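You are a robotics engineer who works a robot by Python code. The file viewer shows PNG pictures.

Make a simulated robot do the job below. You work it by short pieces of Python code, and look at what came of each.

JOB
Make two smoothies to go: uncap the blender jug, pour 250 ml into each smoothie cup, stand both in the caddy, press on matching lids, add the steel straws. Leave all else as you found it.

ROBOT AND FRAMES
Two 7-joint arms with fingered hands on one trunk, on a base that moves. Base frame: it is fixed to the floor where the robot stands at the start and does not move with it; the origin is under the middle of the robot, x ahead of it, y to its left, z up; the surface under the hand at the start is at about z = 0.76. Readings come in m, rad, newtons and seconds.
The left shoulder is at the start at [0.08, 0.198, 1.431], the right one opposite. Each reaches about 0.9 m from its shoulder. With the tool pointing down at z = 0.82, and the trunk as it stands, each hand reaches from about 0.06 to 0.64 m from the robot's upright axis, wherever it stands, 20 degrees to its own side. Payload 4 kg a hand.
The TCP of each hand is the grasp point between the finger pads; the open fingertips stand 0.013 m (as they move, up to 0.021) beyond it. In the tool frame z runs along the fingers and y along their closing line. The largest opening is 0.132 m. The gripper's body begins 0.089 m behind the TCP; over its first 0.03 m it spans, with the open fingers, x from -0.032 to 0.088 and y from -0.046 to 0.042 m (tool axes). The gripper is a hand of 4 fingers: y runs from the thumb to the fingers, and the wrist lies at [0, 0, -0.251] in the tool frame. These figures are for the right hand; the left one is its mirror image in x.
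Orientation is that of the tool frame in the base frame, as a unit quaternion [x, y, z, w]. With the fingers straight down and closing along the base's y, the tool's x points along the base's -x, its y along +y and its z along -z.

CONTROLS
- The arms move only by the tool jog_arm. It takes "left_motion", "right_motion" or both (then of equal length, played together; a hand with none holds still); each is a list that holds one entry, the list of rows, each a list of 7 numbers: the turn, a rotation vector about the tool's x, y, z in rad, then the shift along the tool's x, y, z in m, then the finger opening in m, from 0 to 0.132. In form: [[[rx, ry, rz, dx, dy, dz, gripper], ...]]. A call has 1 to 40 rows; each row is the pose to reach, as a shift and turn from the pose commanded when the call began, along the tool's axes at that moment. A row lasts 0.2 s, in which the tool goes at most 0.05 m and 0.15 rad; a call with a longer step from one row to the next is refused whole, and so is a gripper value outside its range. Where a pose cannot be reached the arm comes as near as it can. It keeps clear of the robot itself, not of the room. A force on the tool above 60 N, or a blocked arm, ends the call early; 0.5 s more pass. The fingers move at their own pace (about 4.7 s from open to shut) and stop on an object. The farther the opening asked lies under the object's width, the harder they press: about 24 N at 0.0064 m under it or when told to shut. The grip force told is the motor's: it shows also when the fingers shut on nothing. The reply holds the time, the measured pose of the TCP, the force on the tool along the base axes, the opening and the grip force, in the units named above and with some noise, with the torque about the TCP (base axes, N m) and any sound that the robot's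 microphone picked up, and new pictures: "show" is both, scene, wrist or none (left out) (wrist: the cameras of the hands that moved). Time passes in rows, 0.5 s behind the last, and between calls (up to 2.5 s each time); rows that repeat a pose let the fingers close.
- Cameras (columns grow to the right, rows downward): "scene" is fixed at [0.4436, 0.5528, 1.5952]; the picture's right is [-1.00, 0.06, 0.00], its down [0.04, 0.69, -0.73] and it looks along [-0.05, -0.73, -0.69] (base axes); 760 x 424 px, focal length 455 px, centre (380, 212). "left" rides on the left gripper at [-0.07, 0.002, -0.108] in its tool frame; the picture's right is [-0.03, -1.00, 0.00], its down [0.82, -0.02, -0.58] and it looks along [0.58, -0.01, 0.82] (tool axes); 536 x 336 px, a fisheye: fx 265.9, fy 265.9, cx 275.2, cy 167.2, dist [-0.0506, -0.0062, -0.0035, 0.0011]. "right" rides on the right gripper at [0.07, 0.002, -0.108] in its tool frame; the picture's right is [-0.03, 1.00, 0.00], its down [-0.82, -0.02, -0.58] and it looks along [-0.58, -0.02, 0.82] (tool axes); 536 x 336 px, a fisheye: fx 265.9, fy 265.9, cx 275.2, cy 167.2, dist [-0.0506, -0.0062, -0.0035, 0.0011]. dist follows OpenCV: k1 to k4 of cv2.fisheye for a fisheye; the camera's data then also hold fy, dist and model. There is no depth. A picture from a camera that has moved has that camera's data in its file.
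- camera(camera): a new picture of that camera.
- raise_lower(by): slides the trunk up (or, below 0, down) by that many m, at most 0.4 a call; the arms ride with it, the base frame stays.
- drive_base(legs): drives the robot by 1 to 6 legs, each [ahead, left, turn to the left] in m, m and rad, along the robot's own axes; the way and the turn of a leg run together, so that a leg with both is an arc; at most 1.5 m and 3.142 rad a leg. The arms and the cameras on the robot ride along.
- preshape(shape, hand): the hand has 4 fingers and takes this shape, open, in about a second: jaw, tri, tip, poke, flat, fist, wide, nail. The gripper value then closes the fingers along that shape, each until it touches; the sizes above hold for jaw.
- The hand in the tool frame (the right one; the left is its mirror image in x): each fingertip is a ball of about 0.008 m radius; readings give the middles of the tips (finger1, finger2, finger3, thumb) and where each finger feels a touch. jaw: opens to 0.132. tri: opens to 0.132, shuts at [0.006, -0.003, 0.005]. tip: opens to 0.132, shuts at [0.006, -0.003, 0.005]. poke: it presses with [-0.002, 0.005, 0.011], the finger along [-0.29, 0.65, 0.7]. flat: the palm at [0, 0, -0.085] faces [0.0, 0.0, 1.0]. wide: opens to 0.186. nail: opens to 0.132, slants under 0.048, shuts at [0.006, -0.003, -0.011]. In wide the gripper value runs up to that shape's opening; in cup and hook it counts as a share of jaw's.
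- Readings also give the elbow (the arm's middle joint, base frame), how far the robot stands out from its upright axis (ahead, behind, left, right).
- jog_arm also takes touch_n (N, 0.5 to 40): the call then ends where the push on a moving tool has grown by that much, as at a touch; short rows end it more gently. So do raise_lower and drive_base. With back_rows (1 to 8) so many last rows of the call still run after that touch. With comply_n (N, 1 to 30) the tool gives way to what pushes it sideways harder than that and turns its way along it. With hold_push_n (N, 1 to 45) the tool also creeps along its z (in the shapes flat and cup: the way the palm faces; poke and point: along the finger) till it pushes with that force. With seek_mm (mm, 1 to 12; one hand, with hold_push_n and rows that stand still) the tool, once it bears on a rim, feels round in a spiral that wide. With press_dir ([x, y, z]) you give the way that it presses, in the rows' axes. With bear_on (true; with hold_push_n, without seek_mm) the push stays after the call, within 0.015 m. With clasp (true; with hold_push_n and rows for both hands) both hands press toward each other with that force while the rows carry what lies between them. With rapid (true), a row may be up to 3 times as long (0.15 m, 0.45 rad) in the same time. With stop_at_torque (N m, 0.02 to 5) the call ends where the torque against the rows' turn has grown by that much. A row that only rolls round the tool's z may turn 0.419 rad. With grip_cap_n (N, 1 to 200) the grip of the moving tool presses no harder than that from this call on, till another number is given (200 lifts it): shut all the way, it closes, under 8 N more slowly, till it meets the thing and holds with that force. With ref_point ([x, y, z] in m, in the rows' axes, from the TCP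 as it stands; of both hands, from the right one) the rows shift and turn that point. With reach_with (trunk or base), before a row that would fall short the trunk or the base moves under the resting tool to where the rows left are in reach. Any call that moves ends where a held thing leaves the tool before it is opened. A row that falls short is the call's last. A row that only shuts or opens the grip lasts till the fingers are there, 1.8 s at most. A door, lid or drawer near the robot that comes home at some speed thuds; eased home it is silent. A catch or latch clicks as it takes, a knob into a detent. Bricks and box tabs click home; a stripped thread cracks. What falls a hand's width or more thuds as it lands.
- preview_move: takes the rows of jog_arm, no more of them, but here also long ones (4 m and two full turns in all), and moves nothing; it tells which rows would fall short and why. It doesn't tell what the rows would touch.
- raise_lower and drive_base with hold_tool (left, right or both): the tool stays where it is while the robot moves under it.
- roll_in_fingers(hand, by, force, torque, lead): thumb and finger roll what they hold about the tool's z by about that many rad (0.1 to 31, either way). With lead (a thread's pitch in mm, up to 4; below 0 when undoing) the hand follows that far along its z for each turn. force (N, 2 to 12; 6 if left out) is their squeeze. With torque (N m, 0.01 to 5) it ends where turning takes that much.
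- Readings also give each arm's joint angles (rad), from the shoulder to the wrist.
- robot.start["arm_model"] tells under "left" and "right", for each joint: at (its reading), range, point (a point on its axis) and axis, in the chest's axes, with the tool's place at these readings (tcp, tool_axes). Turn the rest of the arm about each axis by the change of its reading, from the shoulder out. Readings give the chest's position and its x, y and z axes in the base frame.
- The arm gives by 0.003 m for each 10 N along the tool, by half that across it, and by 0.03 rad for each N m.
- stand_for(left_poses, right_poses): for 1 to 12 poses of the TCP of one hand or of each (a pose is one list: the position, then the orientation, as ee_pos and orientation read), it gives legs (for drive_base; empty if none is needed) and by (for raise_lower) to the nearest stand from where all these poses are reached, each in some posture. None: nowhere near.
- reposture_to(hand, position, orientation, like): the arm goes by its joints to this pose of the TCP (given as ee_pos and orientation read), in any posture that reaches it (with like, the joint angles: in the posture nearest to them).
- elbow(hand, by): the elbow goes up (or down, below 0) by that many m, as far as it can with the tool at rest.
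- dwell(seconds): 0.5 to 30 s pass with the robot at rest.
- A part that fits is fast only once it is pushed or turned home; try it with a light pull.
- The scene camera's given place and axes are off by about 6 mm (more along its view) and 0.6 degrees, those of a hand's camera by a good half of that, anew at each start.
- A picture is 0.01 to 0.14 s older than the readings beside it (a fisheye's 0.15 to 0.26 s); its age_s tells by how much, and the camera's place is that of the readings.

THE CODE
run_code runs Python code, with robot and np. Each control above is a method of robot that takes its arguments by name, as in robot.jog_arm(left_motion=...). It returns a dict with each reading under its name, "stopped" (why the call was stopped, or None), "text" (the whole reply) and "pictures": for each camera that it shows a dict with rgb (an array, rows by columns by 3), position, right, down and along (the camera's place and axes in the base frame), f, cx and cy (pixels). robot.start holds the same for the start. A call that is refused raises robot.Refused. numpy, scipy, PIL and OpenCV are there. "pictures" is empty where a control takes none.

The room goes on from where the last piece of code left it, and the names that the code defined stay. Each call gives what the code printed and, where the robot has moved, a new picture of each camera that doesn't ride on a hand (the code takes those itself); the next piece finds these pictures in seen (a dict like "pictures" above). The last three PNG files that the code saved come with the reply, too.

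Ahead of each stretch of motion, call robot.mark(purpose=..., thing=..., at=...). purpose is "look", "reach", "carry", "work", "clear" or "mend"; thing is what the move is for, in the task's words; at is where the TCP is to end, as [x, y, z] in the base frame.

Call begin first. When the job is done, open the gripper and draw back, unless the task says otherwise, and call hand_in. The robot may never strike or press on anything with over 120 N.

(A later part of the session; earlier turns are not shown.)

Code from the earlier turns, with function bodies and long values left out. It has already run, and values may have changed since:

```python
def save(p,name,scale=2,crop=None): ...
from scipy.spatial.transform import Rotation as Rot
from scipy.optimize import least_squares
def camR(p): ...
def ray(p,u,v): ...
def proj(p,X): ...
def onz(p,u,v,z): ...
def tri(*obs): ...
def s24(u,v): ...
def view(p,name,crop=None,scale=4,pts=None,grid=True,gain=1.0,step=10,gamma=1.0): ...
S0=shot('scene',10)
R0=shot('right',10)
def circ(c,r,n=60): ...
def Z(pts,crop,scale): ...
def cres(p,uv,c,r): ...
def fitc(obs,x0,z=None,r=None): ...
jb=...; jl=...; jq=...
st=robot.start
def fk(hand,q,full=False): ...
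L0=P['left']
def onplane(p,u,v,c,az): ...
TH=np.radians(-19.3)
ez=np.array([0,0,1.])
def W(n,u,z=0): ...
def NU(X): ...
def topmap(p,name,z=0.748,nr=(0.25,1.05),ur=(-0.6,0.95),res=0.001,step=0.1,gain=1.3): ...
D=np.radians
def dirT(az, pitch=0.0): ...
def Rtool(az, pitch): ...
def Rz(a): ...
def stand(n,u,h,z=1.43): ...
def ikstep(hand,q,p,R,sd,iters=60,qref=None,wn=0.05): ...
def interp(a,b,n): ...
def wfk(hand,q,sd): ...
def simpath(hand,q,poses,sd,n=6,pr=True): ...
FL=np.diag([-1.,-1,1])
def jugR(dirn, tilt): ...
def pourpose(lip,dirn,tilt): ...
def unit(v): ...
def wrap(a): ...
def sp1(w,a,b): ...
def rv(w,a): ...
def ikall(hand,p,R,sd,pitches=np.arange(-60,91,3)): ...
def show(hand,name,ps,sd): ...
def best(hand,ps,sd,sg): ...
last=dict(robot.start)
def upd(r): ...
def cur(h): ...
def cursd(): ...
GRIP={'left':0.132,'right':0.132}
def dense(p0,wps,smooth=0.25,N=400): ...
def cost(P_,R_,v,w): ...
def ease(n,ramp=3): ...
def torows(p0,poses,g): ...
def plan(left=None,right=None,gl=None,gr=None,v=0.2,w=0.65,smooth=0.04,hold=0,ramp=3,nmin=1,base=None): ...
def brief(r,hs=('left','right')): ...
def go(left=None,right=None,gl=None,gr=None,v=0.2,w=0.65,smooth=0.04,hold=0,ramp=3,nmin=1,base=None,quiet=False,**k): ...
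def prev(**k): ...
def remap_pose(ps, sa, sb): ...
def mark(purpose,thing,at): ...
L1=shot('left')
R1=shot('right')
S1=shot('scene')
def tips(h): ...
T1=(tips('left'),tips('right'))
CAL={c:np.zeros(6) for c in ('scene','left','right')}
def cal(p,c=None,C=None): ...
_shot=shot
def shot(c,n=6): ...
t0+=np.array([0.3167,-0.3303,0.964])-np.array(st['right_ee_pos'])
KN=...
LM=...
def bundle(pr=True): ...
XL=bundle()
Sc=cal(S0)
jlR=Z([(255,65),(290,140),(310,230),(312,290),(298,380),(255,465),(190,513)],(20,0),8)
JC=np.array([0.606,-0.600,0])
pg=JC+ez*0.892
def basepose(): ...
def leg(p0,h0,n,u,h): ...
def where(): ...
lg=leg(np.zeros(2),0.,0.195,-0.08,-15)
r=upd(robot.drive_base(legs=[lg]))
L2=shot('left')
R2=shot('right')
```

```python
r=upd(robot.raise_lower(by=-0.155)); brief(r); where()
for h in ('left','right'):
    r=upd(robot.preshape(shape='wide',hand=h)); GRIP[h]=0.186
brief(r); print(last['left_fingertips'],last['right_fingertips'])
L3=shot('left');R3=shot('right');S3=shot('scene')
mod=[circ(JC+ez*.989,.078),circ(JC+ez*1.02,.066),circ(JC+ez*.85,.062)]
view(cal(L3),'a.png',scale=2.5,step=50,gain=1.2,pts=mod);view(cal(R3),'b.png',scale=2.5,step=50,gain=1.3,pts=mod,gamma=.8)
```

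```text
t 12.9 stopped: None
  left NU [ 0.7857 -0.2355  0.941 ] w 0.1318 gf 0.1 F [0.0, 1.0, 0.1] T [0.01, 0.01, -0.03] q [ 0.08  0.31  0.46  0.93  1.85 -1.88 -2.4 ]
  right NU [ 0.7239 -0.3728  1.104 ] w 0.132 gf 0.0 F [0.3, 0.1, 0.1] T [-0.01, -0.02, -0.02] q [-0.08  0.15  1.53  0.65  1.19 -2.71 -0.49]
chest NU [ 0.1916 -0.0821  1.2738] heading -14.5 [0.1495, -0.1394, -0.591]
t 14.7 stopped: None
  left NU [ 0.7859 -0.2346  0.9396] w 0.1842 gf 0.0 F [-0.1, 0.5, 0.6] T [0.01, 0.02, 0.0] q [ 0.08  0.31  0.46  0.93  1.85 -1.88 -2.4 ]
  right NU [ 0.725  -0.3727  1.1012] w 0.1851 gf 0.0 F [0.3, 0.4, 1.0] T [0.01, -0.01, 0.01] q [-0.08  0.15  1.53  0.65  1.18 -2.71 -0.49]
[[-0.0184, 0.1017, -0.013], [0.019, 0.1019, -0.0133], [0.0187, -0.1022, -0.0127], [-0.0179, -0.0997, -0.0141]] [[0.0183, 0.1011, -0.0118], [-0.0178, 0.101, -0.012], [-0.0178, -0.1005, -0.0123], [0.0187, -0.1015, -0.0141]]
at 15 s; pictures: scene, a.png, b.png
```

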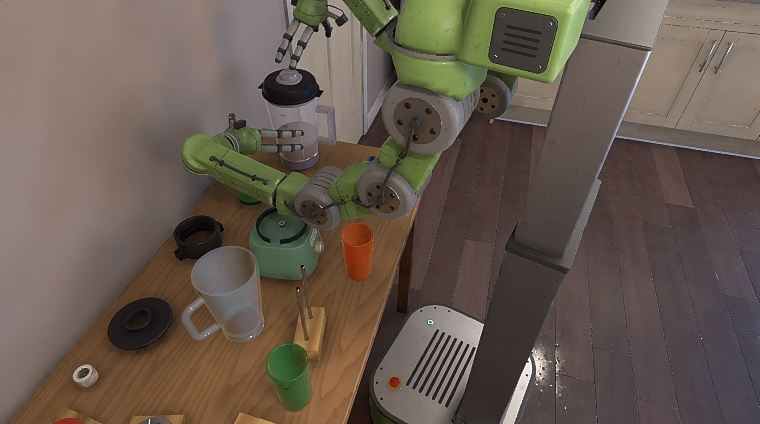

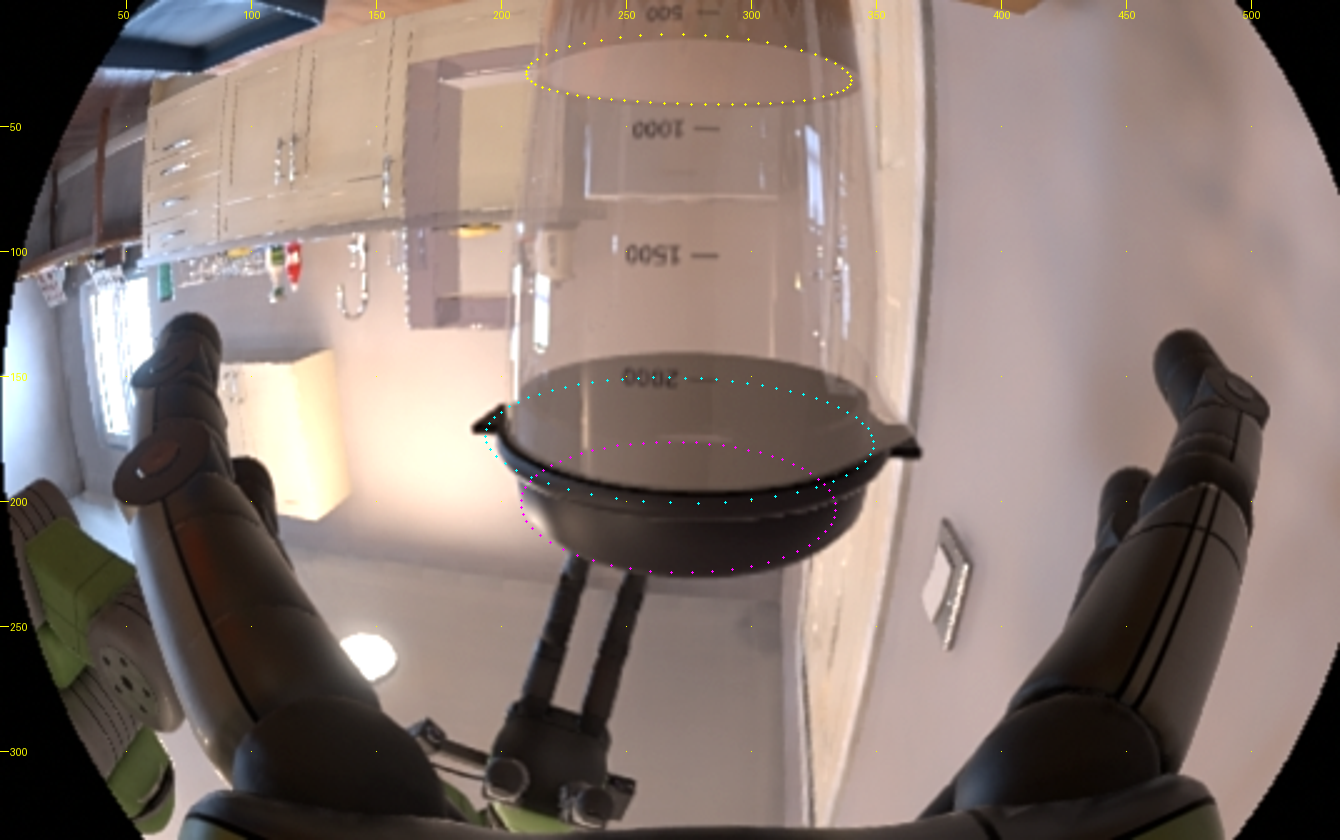

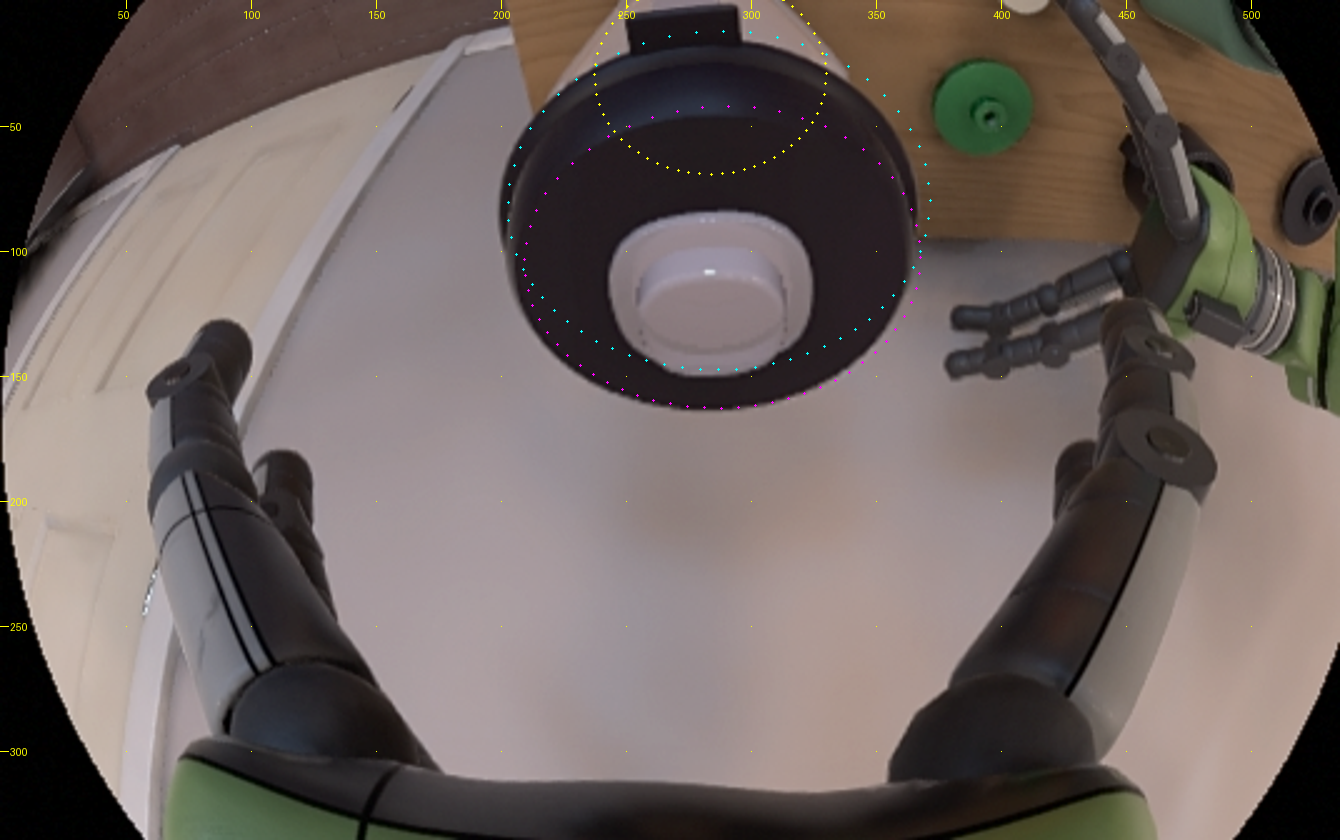

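```python
L3c,R3c,L2c,R2c=cal(L3),cal(R3),cal(L2),cal(R2)
F=lambda pts:Z(pts,(0,0),2.5)
print('ghole pred/obs',proj(R3c,XL['ghole']),F([(990,117)]),proj(R2c,XL['ghole']),F([(926,40)]))
print(NU(onz(R3c,*F([(990,117)])[0],.783)),NU(onz(R2c,*F([(926,40)])[0],.783)),NU(XL['ghole']))
topR=F([(517,250),(545,325),(620,388),(710,410),(810,387),(885,320),(909,255),(715,116),(620,133),(820,135)])
topL=F([(710,76),(600,82),(820,88),(560,124),(840,130)])
print('top',fitc([(R3c,topR),(L2c,topL)],[.61,-.6,1.02,.066]))
flR=F([(500,200),(520,125),(600,62),(800,58),(880,120),(917,205)])
flL=F([(520,445),(600,480),(700,492),(800,485),(870,455)])
c,r_,e=fitc([(R3c,flR),(L3c,flL)],[.61,-.6,.99,.078]);print('flange',c,r_,e,NU(c))
c0=c.copy();c0[2]=0
for nm,a in dict(barouter_low=(408,62),barouter_top=(410,329),inner_low=(459,88),inner_top=(461,295),wall_low=(528,80),wall_top=(508,328),wall2_low=(866,80),wall2_top=(880,330)).items():
    print(nm,onplane(L3c,*F([a])[0],c0,TH+np.pi))
for a in [(628,13),(738,5)]:
    X=onz(R3c,*F([a])[0],.993); print('tab',np.degrees(np.arctan2(*NU(X-c0)[1::-1])),np.linalg.norm((X-c0)[:2]))
def oncone(p,uv,c0,rf,far=False):
    d=ray(p,*uv); t=np.linspace(0.02,2,8000); X=p['position']+t[:,None]*d; ins=np.where(np.linalg.norm((X-c0)[:,:2],axis=1)<rf(X[:,2]))[0]
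    return X[ins[-1 if far else 0]]
rf=lambda z:0.0625+(z-.85)*0.08
for nm,a in {500:(710,12),1000:(707,128),1500:(705,256),2000:(703,379),'liq':(700,34)}.items(): print(nm,oncone(L3c,F([a])[0],c0,rf)[2])
view(L3c,'a.png',(150,0,390,240),5,step=20,gain=1.1,gamma=1.3)
```

```text
ghole pred/obs [[397.1823  47.3207]] [[395.5  46.3]] [[370.9439  16.8198]] [[369.9  15.5]]
[ 0.8273 -0.172   0.783 ] [ 0.8258 -0.1711  0.783 ] [ 0.8289 -0.1685  0.7835]
top (array([ 0.6065, -0.6036,  1.0186]), 0.0649, 1.24)
flange [ 0.6085 -0.6071  0.9863] 0.0791 1.23 [ 0.7749 -0.3719  0.9863]
barouter_low [0.1315 0.8297]
barouter_top [0.1284 0.9537]
inner_low [0.104  0.8466]
inner_top [0.1014 0.9387]
wall_low [0.0719 0.8466]
wall_top [0.0794 0.953 ]
wall2_low [-0.0646  0.8459]
wall2_top [-0.074   0.9473]
tab -171.02989458913024 0.09423913436147771
tab 169.55369814273166 0.09398428284709881
500 0.8401729195401113
1000 0.8795063427345363
1500 0.9182513441341126
2000 0.9544956264539163
liq 0.8482114563567293
at 15 s; pictures: a.png
```

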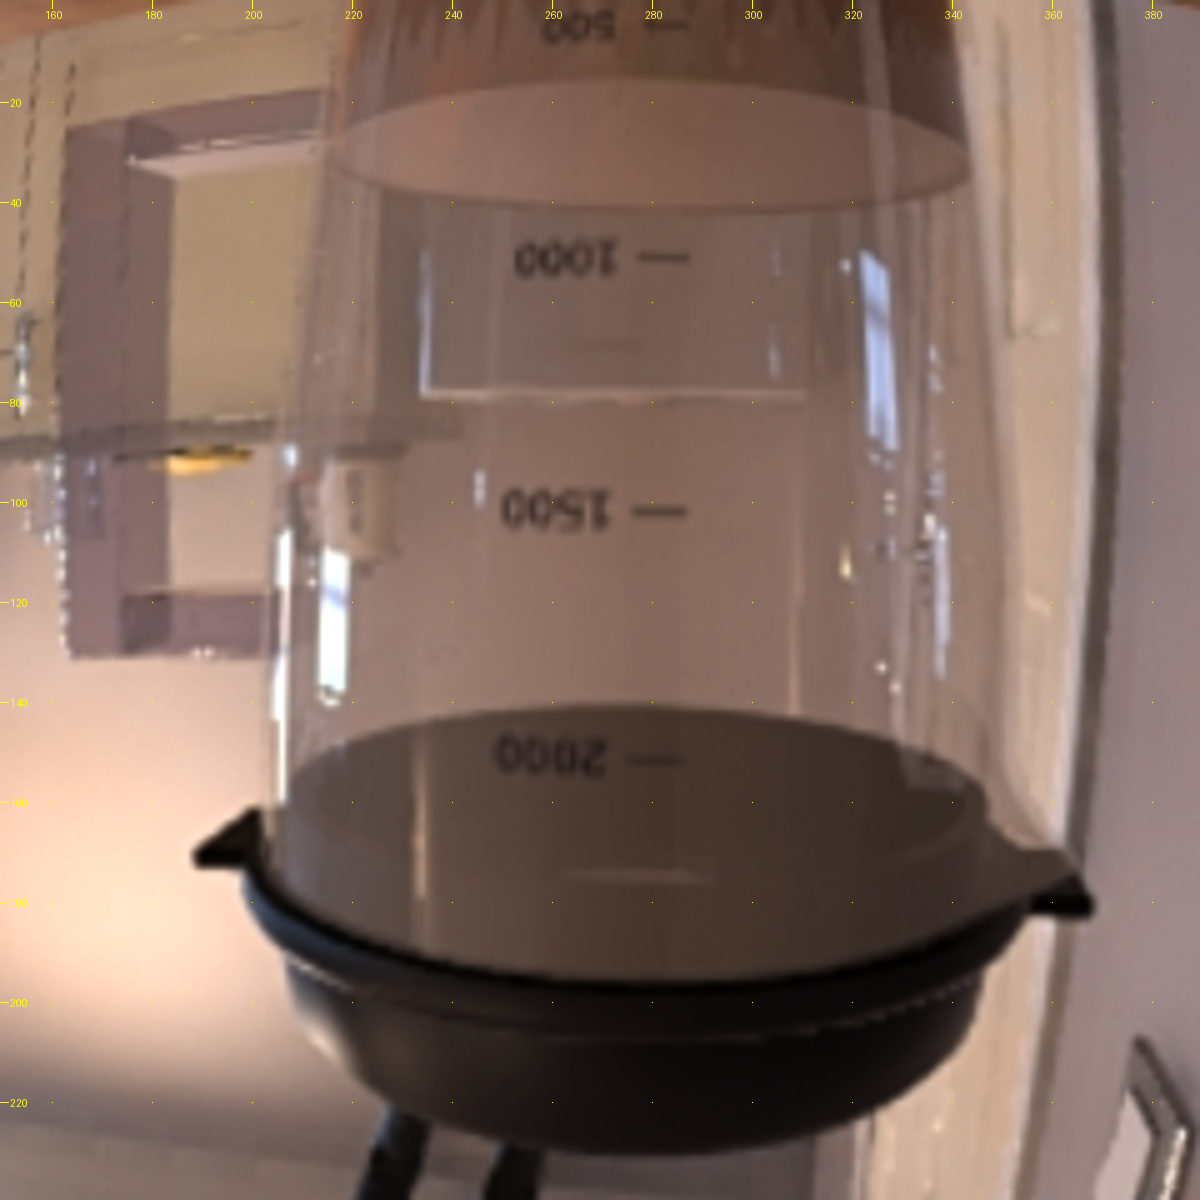

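```python
def totool(p,h,uv,x):
    pc=cal(p); P0,R_=p['pose'][h]; o=R_.T@(pc['position']-P0); d=R_.T@ray(pc,*uv); return o+d*(x-o[0])/d[0]
for a in [(1052,310),(1082,360),(1098,405),(1110,460),(1103,520),(1094,600),(1085,700),(1090,770),(328,298),(296,345),(282,390),(265,450),(266,520),(275,600),(285,700),(300,780)]:
    print(a,totool(L2,'left',F([a])[0],-0.018))
view(R2,'a.png',(360,0,536,170),6,step=20,gain=1.4)
# the left hand seen by the right camera, on the plane of its upper fingers
for p,pts in ((R2,[(1026,53),(1078,88),(1139,146),(1190,222)]),(R3,[(1122,60),(1161,133),(1188,222)])):
    for a in pts: print(a,totool(p,'left',F([a])[0],0.018),totool(p,'left',F([a])[0],0.027))
```

```text
(1052, 310) [-0.018  -0.0779  0.0055]
(1082, 360) [-0.018  -0.0735 -0.0157]
(1098, 405) [-0.018  -0.0683 -0.0307]
(1110, 460) [-0.018  -0.0621 -0.0452]
(1103, 520) [-0.018  -0.0536 -0.0575]
(1094, 600) [-0.018  -0.0456 -0.0701]
(1085, 700) [-0.018  -0.039  -0.0825]
(1090, 770) [-0.018  -0.0369 -0.0903]
(328, 298) [-0.018   0.0726  0.003 ]
(296, 345) [-0.018   0.0694 -0.0166]
(282, 390) [-0.018   0.0639 -0.0314]
(265, 450) [-0.018   0.0583 -0.0467]
(266, 520) [-0.018   0.0504 -0.0601]
(275, 600) [-0.018   0.043  -0.0719]
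(285, 700) [-0.018   0.0366 -0.0836]
(300, 780) [-0.018   0.0322 -0.0914]
(1026, 53) [0.018  0.0761 0.0079] [0.027  0.0786 0.0098]
(1078, 88) [ 0.018   0.0694 -0.0171] [ 0.027   0.0721 -0.0144]
(1139, 146) [ 0.018   0.0552 -0.0521] [ 0.027   0.0584 -0.0482]
(1190, 222) [ 0.018   0.0309 -0.0926] [ 0.027   0.0349 -0.0873]
(1122, 60) [ 0.018   0.0891 -0.0295] [ 0.027   0.0911 -0.0263]
(1161, 133) [ 0.018   0.065  -0.0574] [ 0.027   0.0679 -0.0532]
(1188, 222) [ 0.018   0.0296 -0.089 ] [ 0.027   0.0337 -0.0837]
at 15 s; pictures: a.png
```

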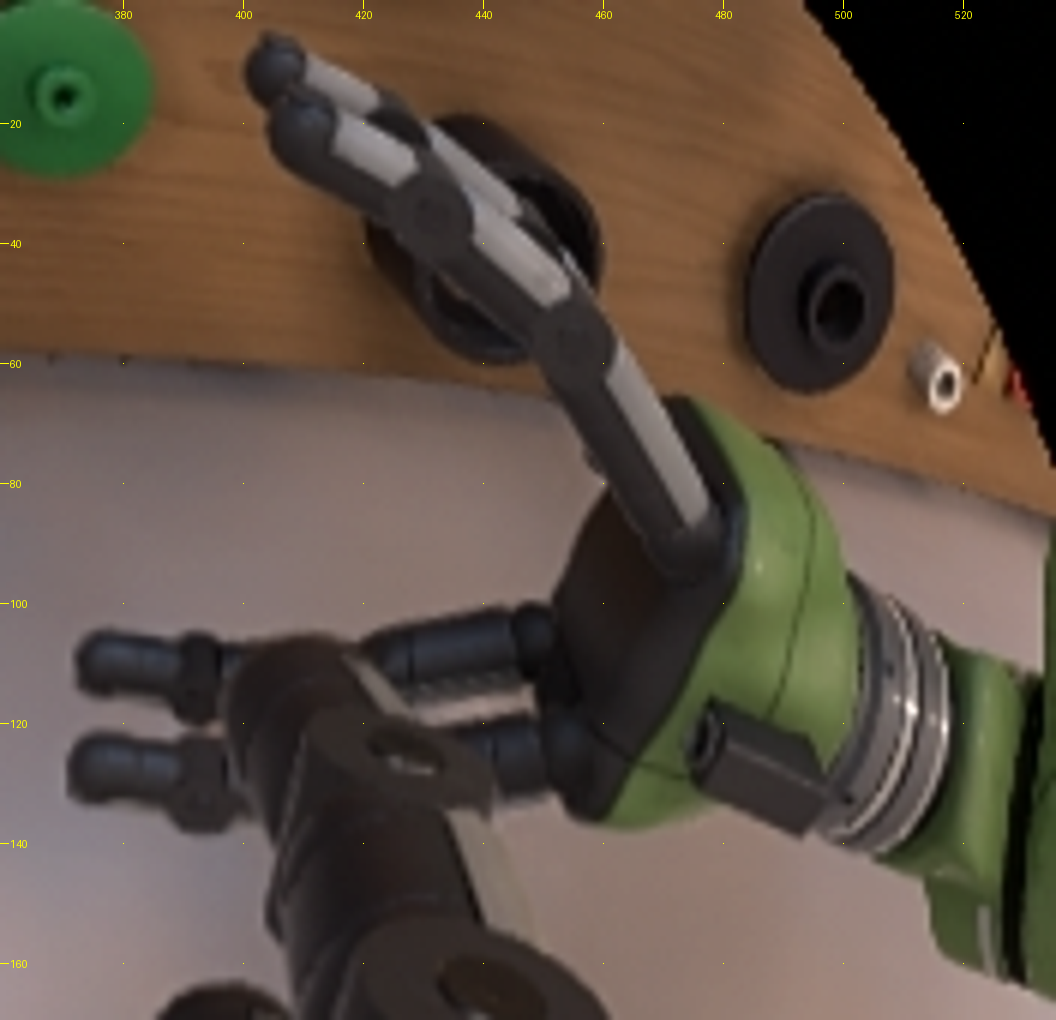

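```python
JC=W(0.772,-0.370); RgL=Rtool(-101,16)@FL
pg=JC+ez*0.892-0.004*dirT(-101)
pr_=W(0.772,-0.370,1.012); RgR=Rtool(-5,82)
print(last['left_elbow'],best('left',(pg,RgL),cursd(),-1),best('right',(pr_,RgR),cursd(),-1))
args=dict(left=[(pg-0.065*dirT(-101)+ez*0.006,RgL),(pg,RgL)],right=[(pr_+ez*0.04,RgR),(pr_,RgR)],gl=0.172,gr=0.172,v=0.08,w=0.4)
kw,PS=plan(**args); t=robot.preview_move(**kw)['text']; print(t)
if 'fall short' not in t:
    mark('reach','blender jug and its cap',pg)
    r=go(**args); print(last['left_elbow'],last['left_fingertips'])
    L4=shot('left');R4=shot('right')
    view(cal(L4),'a.png',scale=2.5,step=50,gain=1.2);view(cal(R4),'b.png',scale=2.5,step=50,gain=1.3,gamma=.8)
```

```text
[0.5, -0.1172, 1.0184] m0.22 p16 ok(np.int64(16), np.int64(24)) q[-0.16  0.79 -0.11  0.73  1.79 -1.57 -2.78] m0.43 p-20 ok(np.int64(-28), np.int64(-13)) q[-0.11  0.41  1.16  0.46  0.94 -2.43 -0.69]
every row is in reach
left fingertips at the last pose, as now bent (base frame): [[0.529, -0.534, 0.879], [0.524, -0.543, 0.914], [0.7, -0.646, 0.914], [0.704, -0.635, 0.88]]
right fingertips at the last pose, as now bent (base frame): [[0.63, -0.504, 1.024], [0.663, -0.519, 1.029], [0.58, -0.703, 1.029], [0.547, -0.688, 1.026]]
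t 18.3 stopped: None
  left NU [ 0.7721 -0.3649  0.8932] w 0.172 gf 0.1 F [0.1, -0.3, -1.0] T [-0.01, 0.02, 0.0] q [-0.16  0.67  0.14  0.59  1.78 -1.57 -2.79]
  right NU [ 0.7731 -0.3696  1.0162] w 0.1724 gf 0.1 F [0.2, 0.3, -0.3] T [-0.01, -0.02, -0.05] q [-0.11  0.42  1.14  0.5   0.98 -2.48 -0.65]
  + left joints allow a turn about the tool's z of [0.175, -5.934]
  + right joints allow a turn about the tool's z of [3.84, -2.618]
[0.5118, -0.1919, 1.0554] [[-0.0185, 0.0943, -0.0086], [0.0185, 0.0942, -0.0076], [0.0181, -0.0934, -0.0077], [-0.0182, -0.0941, -0.0091]]
at 18 s; pictures: scene, a.png, b.png
```

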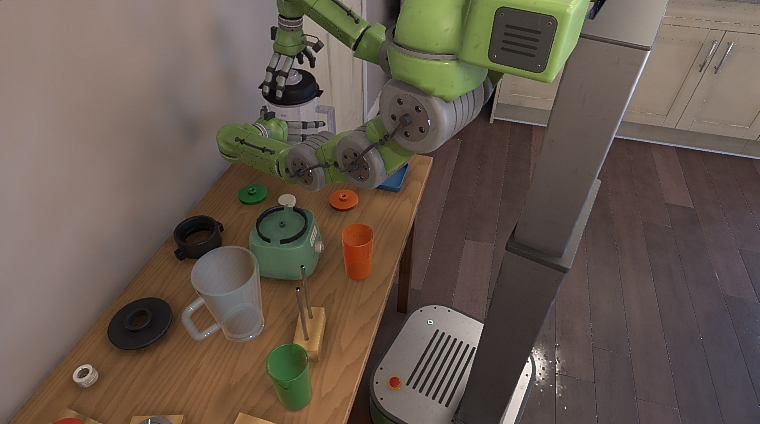

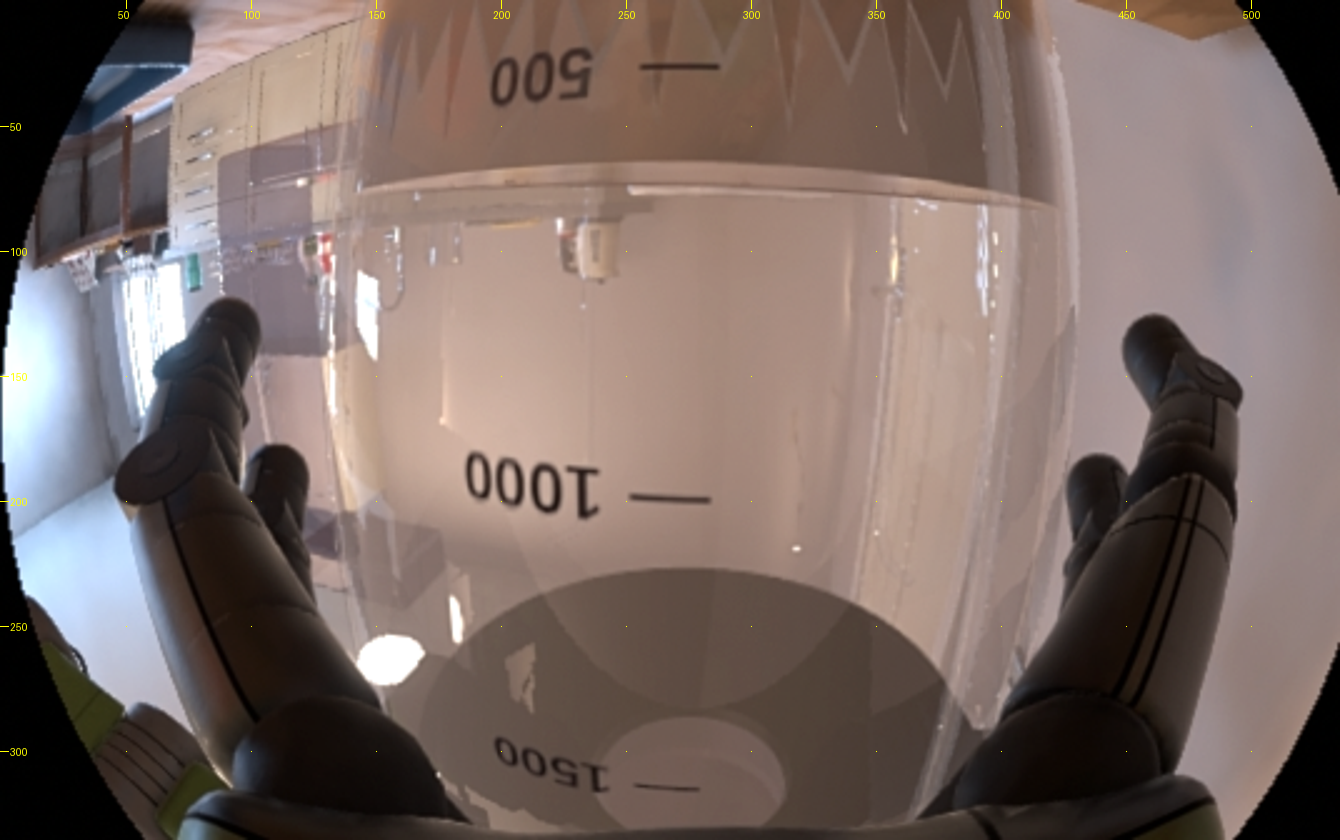

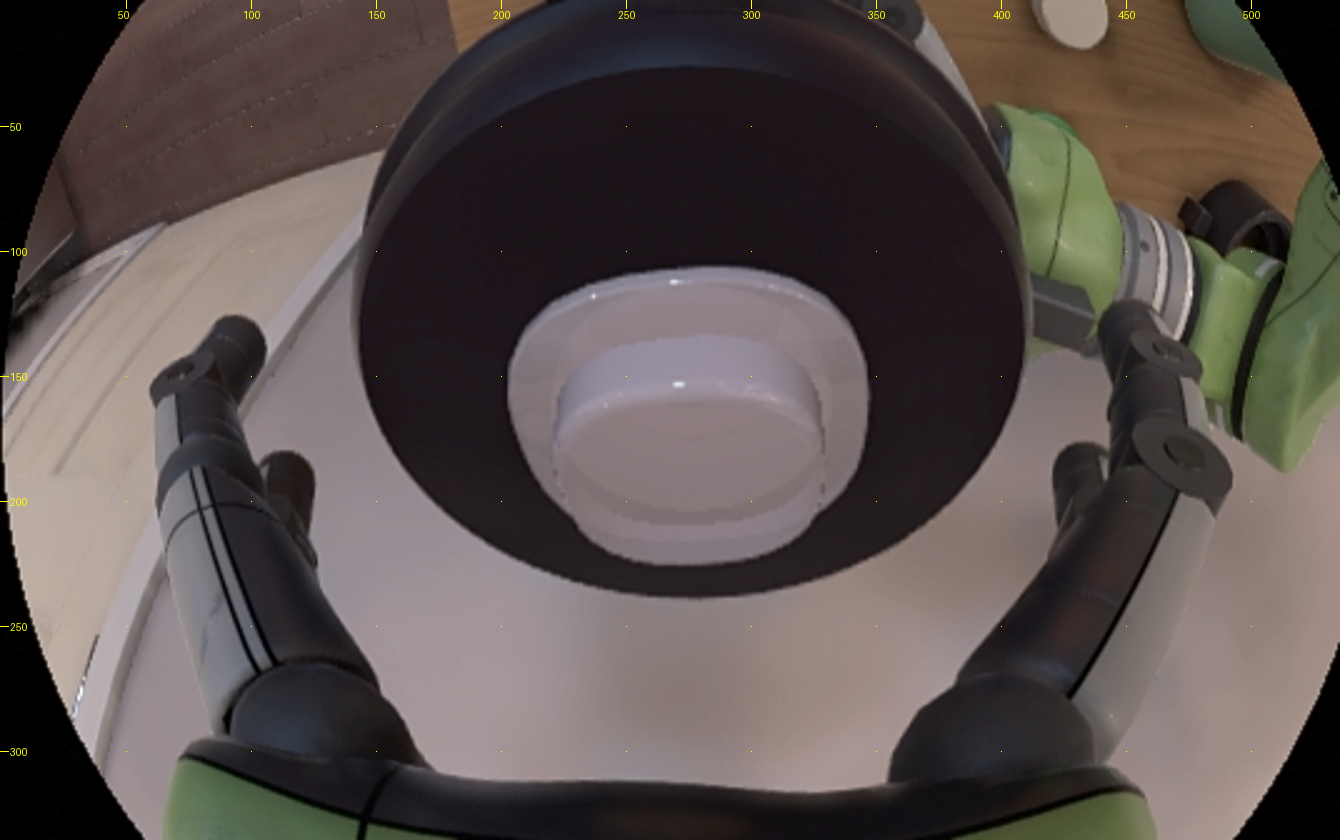

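```python
pL=cur('left'); pR=cur('right')
tR=(pR[0]+ez*(-0.006),pR[1])
rowsL=[[0,0,0,0,0,0,0.10]]*12
rowsR=torows(pR,interp(pR,tR,3)+[tR]*9,[0.172]*2+[0.11]*10)
r=upd(robot.jog_arm(left_motion=[rowsL],right_motion=[rowsR])); GRIP.update(left=0.10,right=0.11)
brief(r); print(last['left_fingertips'],last['right_fingertips'])
L5=shot('left');R5=shot('right')
view(cal(L5),'a.png',scale=2.5,step=50,gain=1.2);view(cal(R5),'b.png',scale=2.5,step=50,gain=1.3,gamma=.8)
```

```text
t 20.8 stopped: None
  left NU [ 0.7726 -0.364   0.8926] w 0.124 gf 24.3 F [2.1, -0.6, 0.2] T [0.01, 0.09, -0.17] q [-0.16  0.68  0.14  0.58  1.79 -1.57 -2.79]
  right NU [ 0.7739 -0.3688  1.0105] w 0.1268 gf 23.8 F [1.0, 3.2, 2.2] T [0.07, 0.0, 0.21] q [-0.11  0.41  1.13  0.51  0.97 -2.47 -0.66]
  + left_mean force [1.25, 0.18, 0.15]
  + left_touch [[-0.0179, 0.0608, 0.0031], [0.0199, 0.0627, -0.0229], [0.0195, -0.0638, -0.0335], [-0.0175, -0.0654, -0.0045]]
  + right_mean force [0.76, 1.58, 0.87]
  + right_touch [[0.0163, 0.0692, 0.0018], [-0.018, 0.0688, 0.0008], [-0.0165, -0.0668, 0.0027], [0.0173, -0.0669, 0.0018]]
  + left joints allow a turn about the tool's z of [0.175, -5.934]
  + right joints allow a turn about the tool's z of [3.84, -2.618]
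[[-0.0171, 0.0659, 0.0058], [0.0179, 0.0693, 0.0053], [0.0176, -0.0743, 0.002], [-0.0192, -0.0724, 0.005]] [[0.0184, 0.0738, 0.0043], [-0.0179, 0.0741, 0.0039], [-0.0179, -0.072, 0.005], [0.0193, -0.0728, 0.0051]]
at 21 s; pictures: scene, a.png, b.png
```

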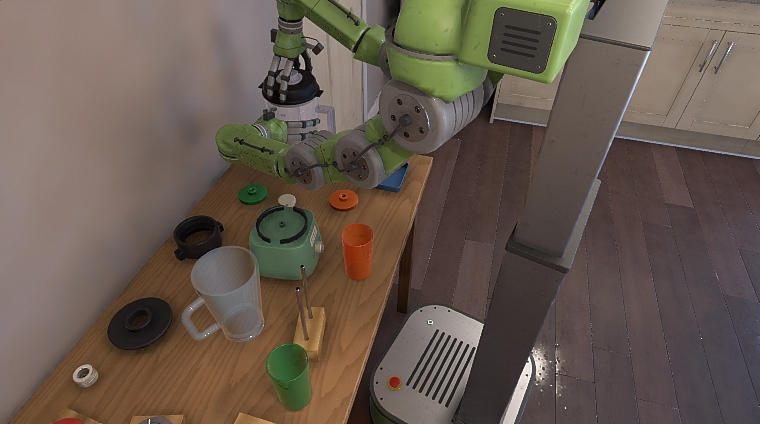

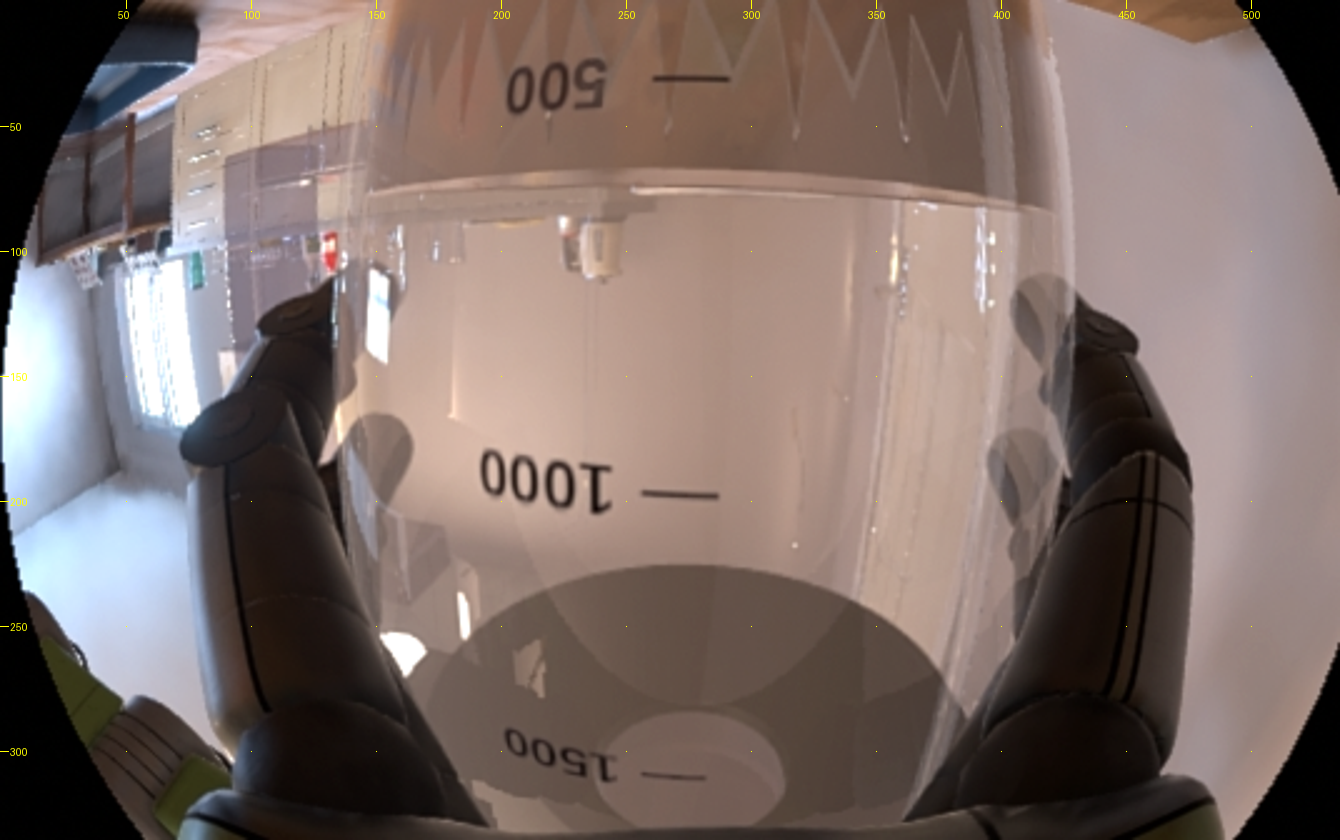

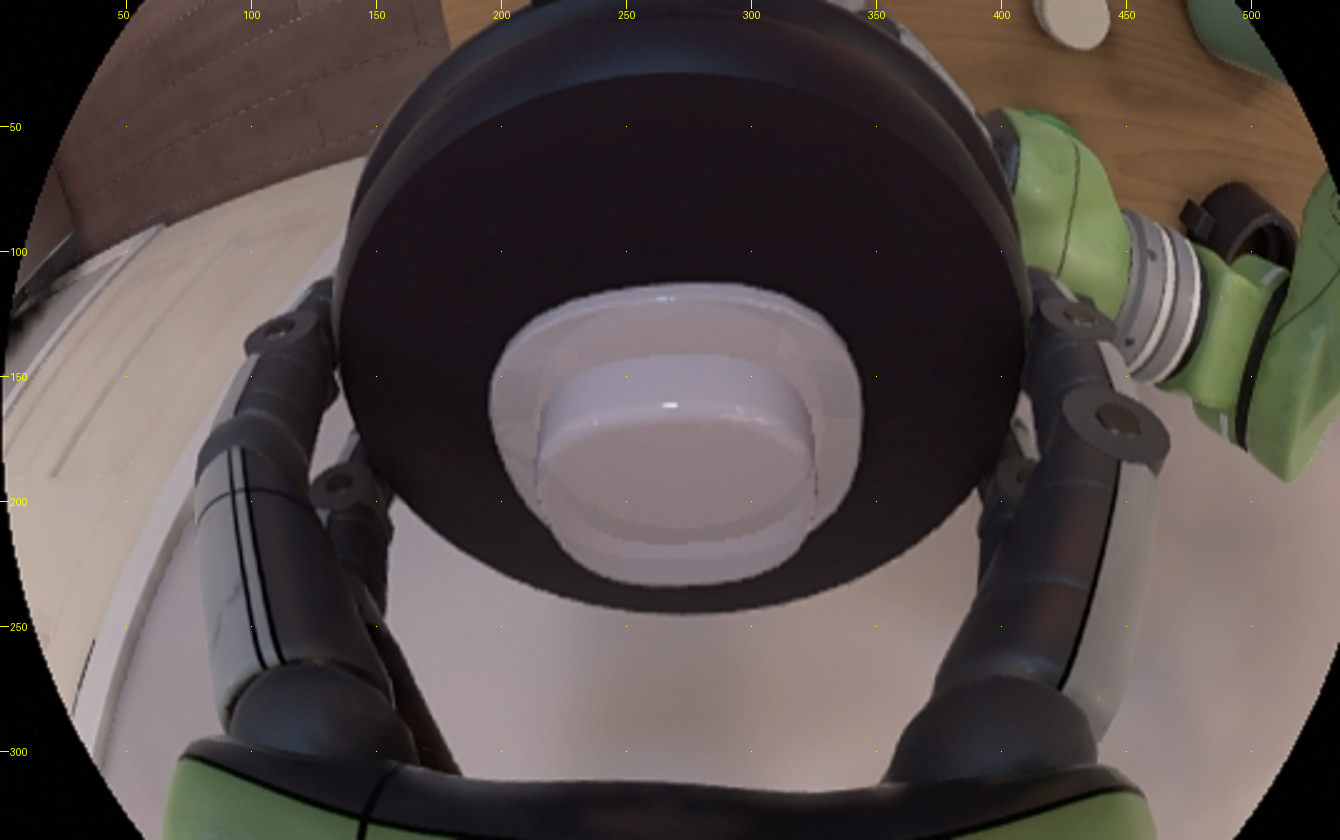

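```python
JG0=cur('left')  # grasp pose for putting the jug back
pR=cur('right'); LIDG=pR
mark('work','blender jug cap',pR[0]+ez*0.03)
r=go(right=[(pR[0]+ez*0.03,pR[1])],v=0.02,ramp=1); brief(r,['left'])
L6=shot('left');R6=shot('right')
view(cal(L6),'a.png',scale=2.5,step=50,gain=1.2);view(cal(R6),'b.png',scale=2.5,step=50,gain=1.3,gamma=.8)
```

```text
t 22.9 stopped: None ('heard', 'pop')
  right NU [ 0.7715 -0.3698  1.0392] w 0.1268 gf 24.1 F [0.5, 0.6, -1.5] T [-0.01, -0.01, 0.0] q [-0.11  0.45  1.2   0.44  1.01 -2.53 -0.61]
  + left_touch [[-0.0177, 0.0606, 0.0025], [0.0198, 0.0625, -0.0233], [0.0203, -0.0639, -0.0331], [-0.0174, -0.0666, -0.0046]]
  + right_touch [[0.0166, 0.0692, 0.0006], [-0.0181, 0.0681, 0.0002], [-0.0175, -0.0675, 0.002], [0.0174, -0.0675, 0.0015]]
  + right joints allow a turn about the tool's z of [3.665, -2.618]
  + heard pop
t 22.9 stopped: None ('heard', 'pop')
  left NU [ 0.7727 -0.3647  0.8928] w 0.1241 gf 24.3 F [1.7, -0.7, 0.5] T [0.04, 0.12, -0.06] q [-0.16  0.67  0.14  0.59  1.78 -1.57 -2.79]
  + left_touch [[-0.0177, 0.0606, 0.0025], [0.0198, 0.0625, -0.0233], [0.0203, -0.0639, -0.0331], [-0.0174, -0.0666, -0.0046]]
  + right_touch [[0.0166, 0.0692, 0.0006], [-0.0181, 0.0681, 0.0002], [-0.0175, -0.0675, 0.002], [0.0174, -0.0675, 0.0015]]
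  + right joints allow a turn about the tool's z of [3.665, -2.618]
  + heard pop
at 23 s; pictures: scene, a.png, b.png
```

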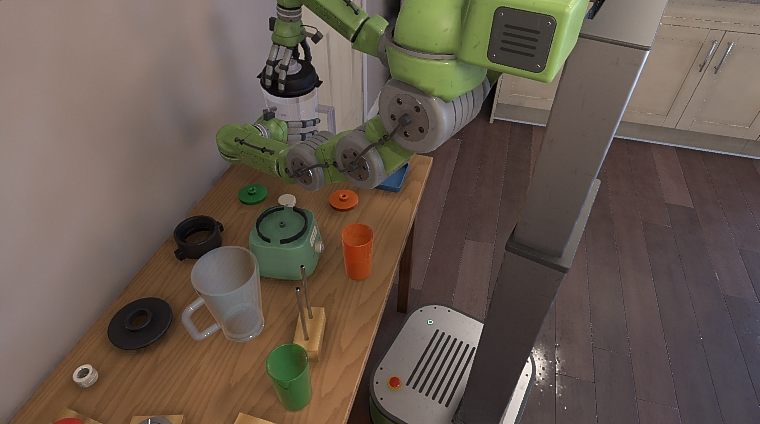

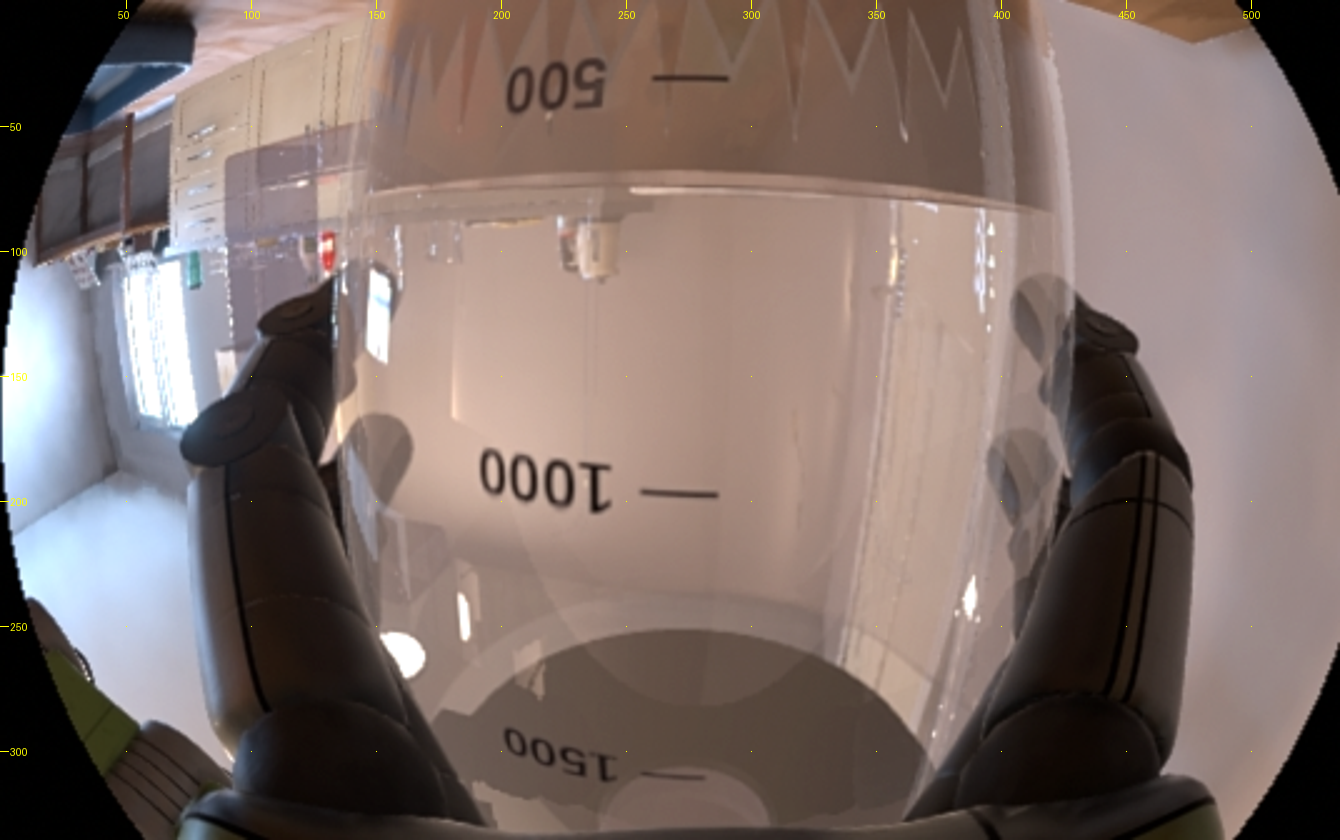

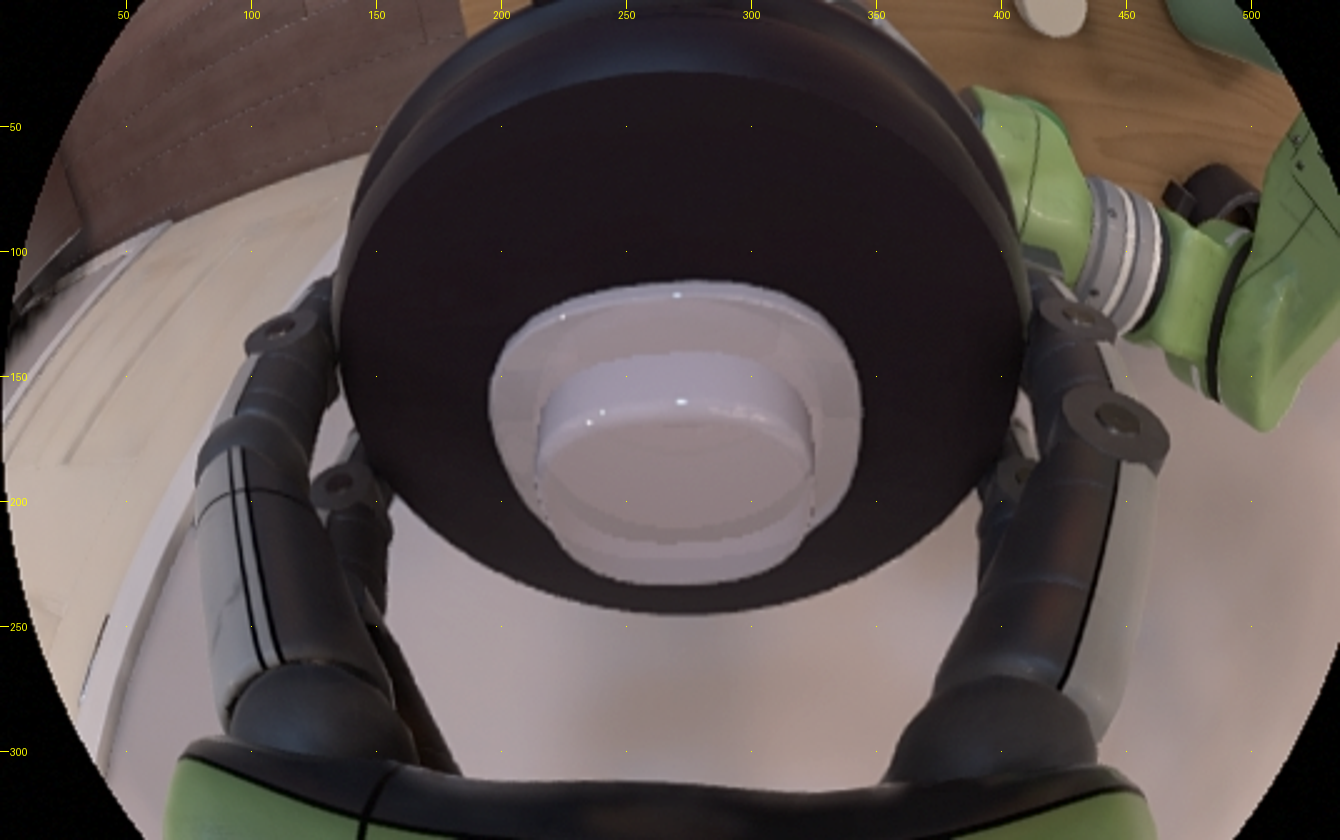

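```python
Rl=LIDG[1]
wp=[(W(.72,-.36,1.06),Rl),(W(.52,-.25,1.03),Rl),(W(.462,-.155,.90),Rl),(W(.462,-.147,.812),Rl)]
kw,PS=plan(right=wp,v=0.18,smooth=0.06); t=robot.preview_move(**kw)['text']; print(t)
simpath('right',np.array(last['right_joint angles']),wp,cursd())
if 'fall short' not in t:
    mark('carry','blender jug cap',W(.462,-.147,.793))
    r=go(right=wp,v=0.18,smooth=0.06)
    L7=shot('left');R7=shot('right');S7=shot('scene')
    view(cal(L7),'a.png',scale=2.5,step=50,gain=1.2,gamma=1.5);view(cal(R7),'b.png',scale=2.5,step=50,gain=1.3,gamma=.8);view(S7,'c.png',(240,65,350,160),9,gain=1.3)
```

```text
right hand would fall short: row 5, 6, 7, 8, 9, 10, 11, 12, 13, 14 (row 5: joint 3, 6 at its end (1 is at the shoulder); short by 0.022 m and 0.0 rad; another posture of the arm reaches the last pose; with reach_with the robot looks for a place from which the rows are in reach)
right fingertips at the last pose, as now bent (base frame): [[0.402, -0.218, 0.804], [0.434, -0.232, 0.809], [0.375, -0.366, 0.809], [0.341, -0.352, 0.803]]
r [ 0.72 -0.36  1.06] q [-0.12  0.21  1.54  0.39  1.13 -2.67 -0.49] err 0.000 0.000 elb [ 0.41 -0.32  1.17] wr [ 0.69 -0.36  1.31]
r [ 0.52 -0.25  1.03] q [-0.43 -1.    1.63  1.7   1.22 -2.83 -0.07] err 0.020 0.153 elb [ 0.21 -0.3   1.07] wr [ 0.45 -0.25  1.25]
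r [ 0.462 -0.155  0.9  ] q [-0.85 -0.9   1.31  1.68  0.97 -2.61  0.14] err 0.000 0.000 elb [ 0.19 -0.31  1.03] wr [ 0.43 -0.15  1.15]
r [ 0.462 -0.147  0.812] q [-0.88 -0.74  0.95  1.7   0.72 -2.27 -0.07] err 0.000 0.000 elb [ 0.18 -0.32  0.99] wr [ 0.43 -0.14  1.06]
at 23 s; pictures: scene
```

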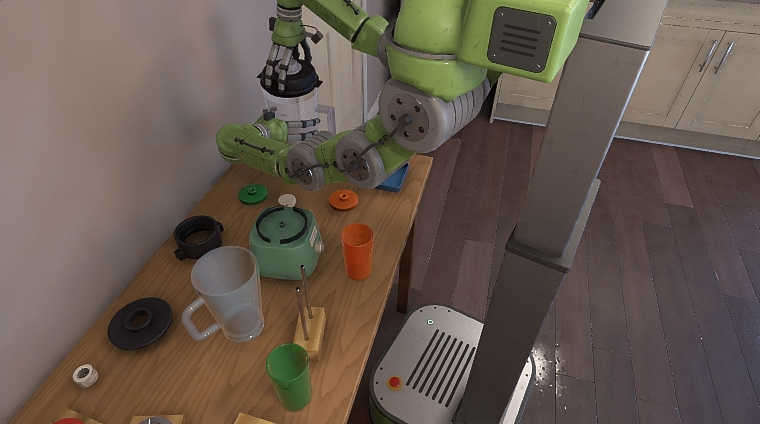

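```python
wp=[(W(.735,-.365,1.05),Rtool(-5,77)),(W(.66,-.335,1.045),Rtool(-5,62)),(W(.56,-.275,0.995),Rtool(-5,55)),(W(.485,-.195,.905),Rtool(-5,68)),(W(.462,-.15,.85),Rl),(W(.462,-.147,.812),Rl)]
kw,PS=plan(right=wp,v=0.18,smooth=0.04); t=robot.preview_move(**kw)['text']; print(t)
simpath('right',np.array(last['right_joint angles']),wp,cursd())
if 'fall short' not in t:
    mark('carry','blender jug cap',W(.462,-.147,.793))
    r=go(right=wp,v=0.18,smooth=0.04)
    L7=shot('left');R7=shot('right');S7=shot('scene')
    view(cal(L7),'a.png',scale=2.5,step=50,gain=1.2,gamma=1.5);view(cal(R7),'b.png',scale=2.5,step=50,gain=1.3,gamma=.8);view(S7,'c.png',(240,65,350,160),9,gain=1.3)
```

```text
every row is in reach
right fingertips at the last pose, as now bent (base frame): [[0.402, -0.218, 0.804], [0.434, -0.232, 0.809], [0.375, -0.366, 0.809], [0.341, -0.352, 0.803]]
r [ 0.735 -0.365  1.05 ] q [-0.11  0.16  1.44  0.59  1.05 -2.56 -0.59] err 0.000 0.000 elb [ 0.41 -0.32  1.15] wr [ 0.68 -0.36  1.29]
r [ 0.66  -0.335  1.045] q [-0.16 -0.48  1.54  1.32  0.92 -2.41 -0.66] err 0.000 0.000 elb [ 0.31 -0.3   1.07] wr [ 0.54 -0.32  1.27]
r [ 0.56  -0.275  0.995] q [-0.41 -0.91  1.2   2.02  0.59 -2.13 -0.66] err 0.000 0.000 elb [ 0.17 -0.3   1.02] wr [ 0.42 -0.26  1.2 ]
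r [ 0.485 -0.195  0.905] q [-0.81 -1.03  1.17  1.92  0.52 -2.17 -0.25] err 0.000 0.000 elb [ 0.15 -0.34  1.03] wr [ 0.39 -0.19  1.14]
r [ 0.462 -0.15   0.85 ] q [-0.87 -0.93  1.27  1.58  0.74 -2.29 -0.07] err 0.000 0.000 elb [ 0.18 -0.32  1.03] wr [ 0.43 -0.15  1.1 ]
r [ 0.462 -0.147  0.812] q [-0.88 -0.87  1.16  1.56  0.65 -2.15 -0.14] err 0.000 0.000 elb [ 0.18 -0.32  1.02] wr [ 0.43 -0.14  1.06]
t 26.7 stopped: None
  right NU [ 0.4617 -0.1482  0.8104] w 0.1268 gf 23.9 F [0.3, -0.4, -2.2] T [-0.03, -0.01, 0.0] q [-0.87 -0.88  1.17  1.56  0.66 -2.17 -0.13]
  + left_touch [[-0.018, 0.0608, 0.0024], [0.02, 0.0631, -0.0217], [0.02, -0.0648, -0.0328], [-0.0165, -0.0661, -0.0049]]
  + right_touch [[0.0172, 0.0686, 0.0022], [-0.0179, 0.0689, 0.0008], [-0.0169, -0.0663, 0.0021], [0.0173, -0.0669, 0.0002]]
  + right joints allow a turn about the tool's z of [3.142, -3.142]
at 27 s; pictures: scene, a.png, b.png, c.png
```

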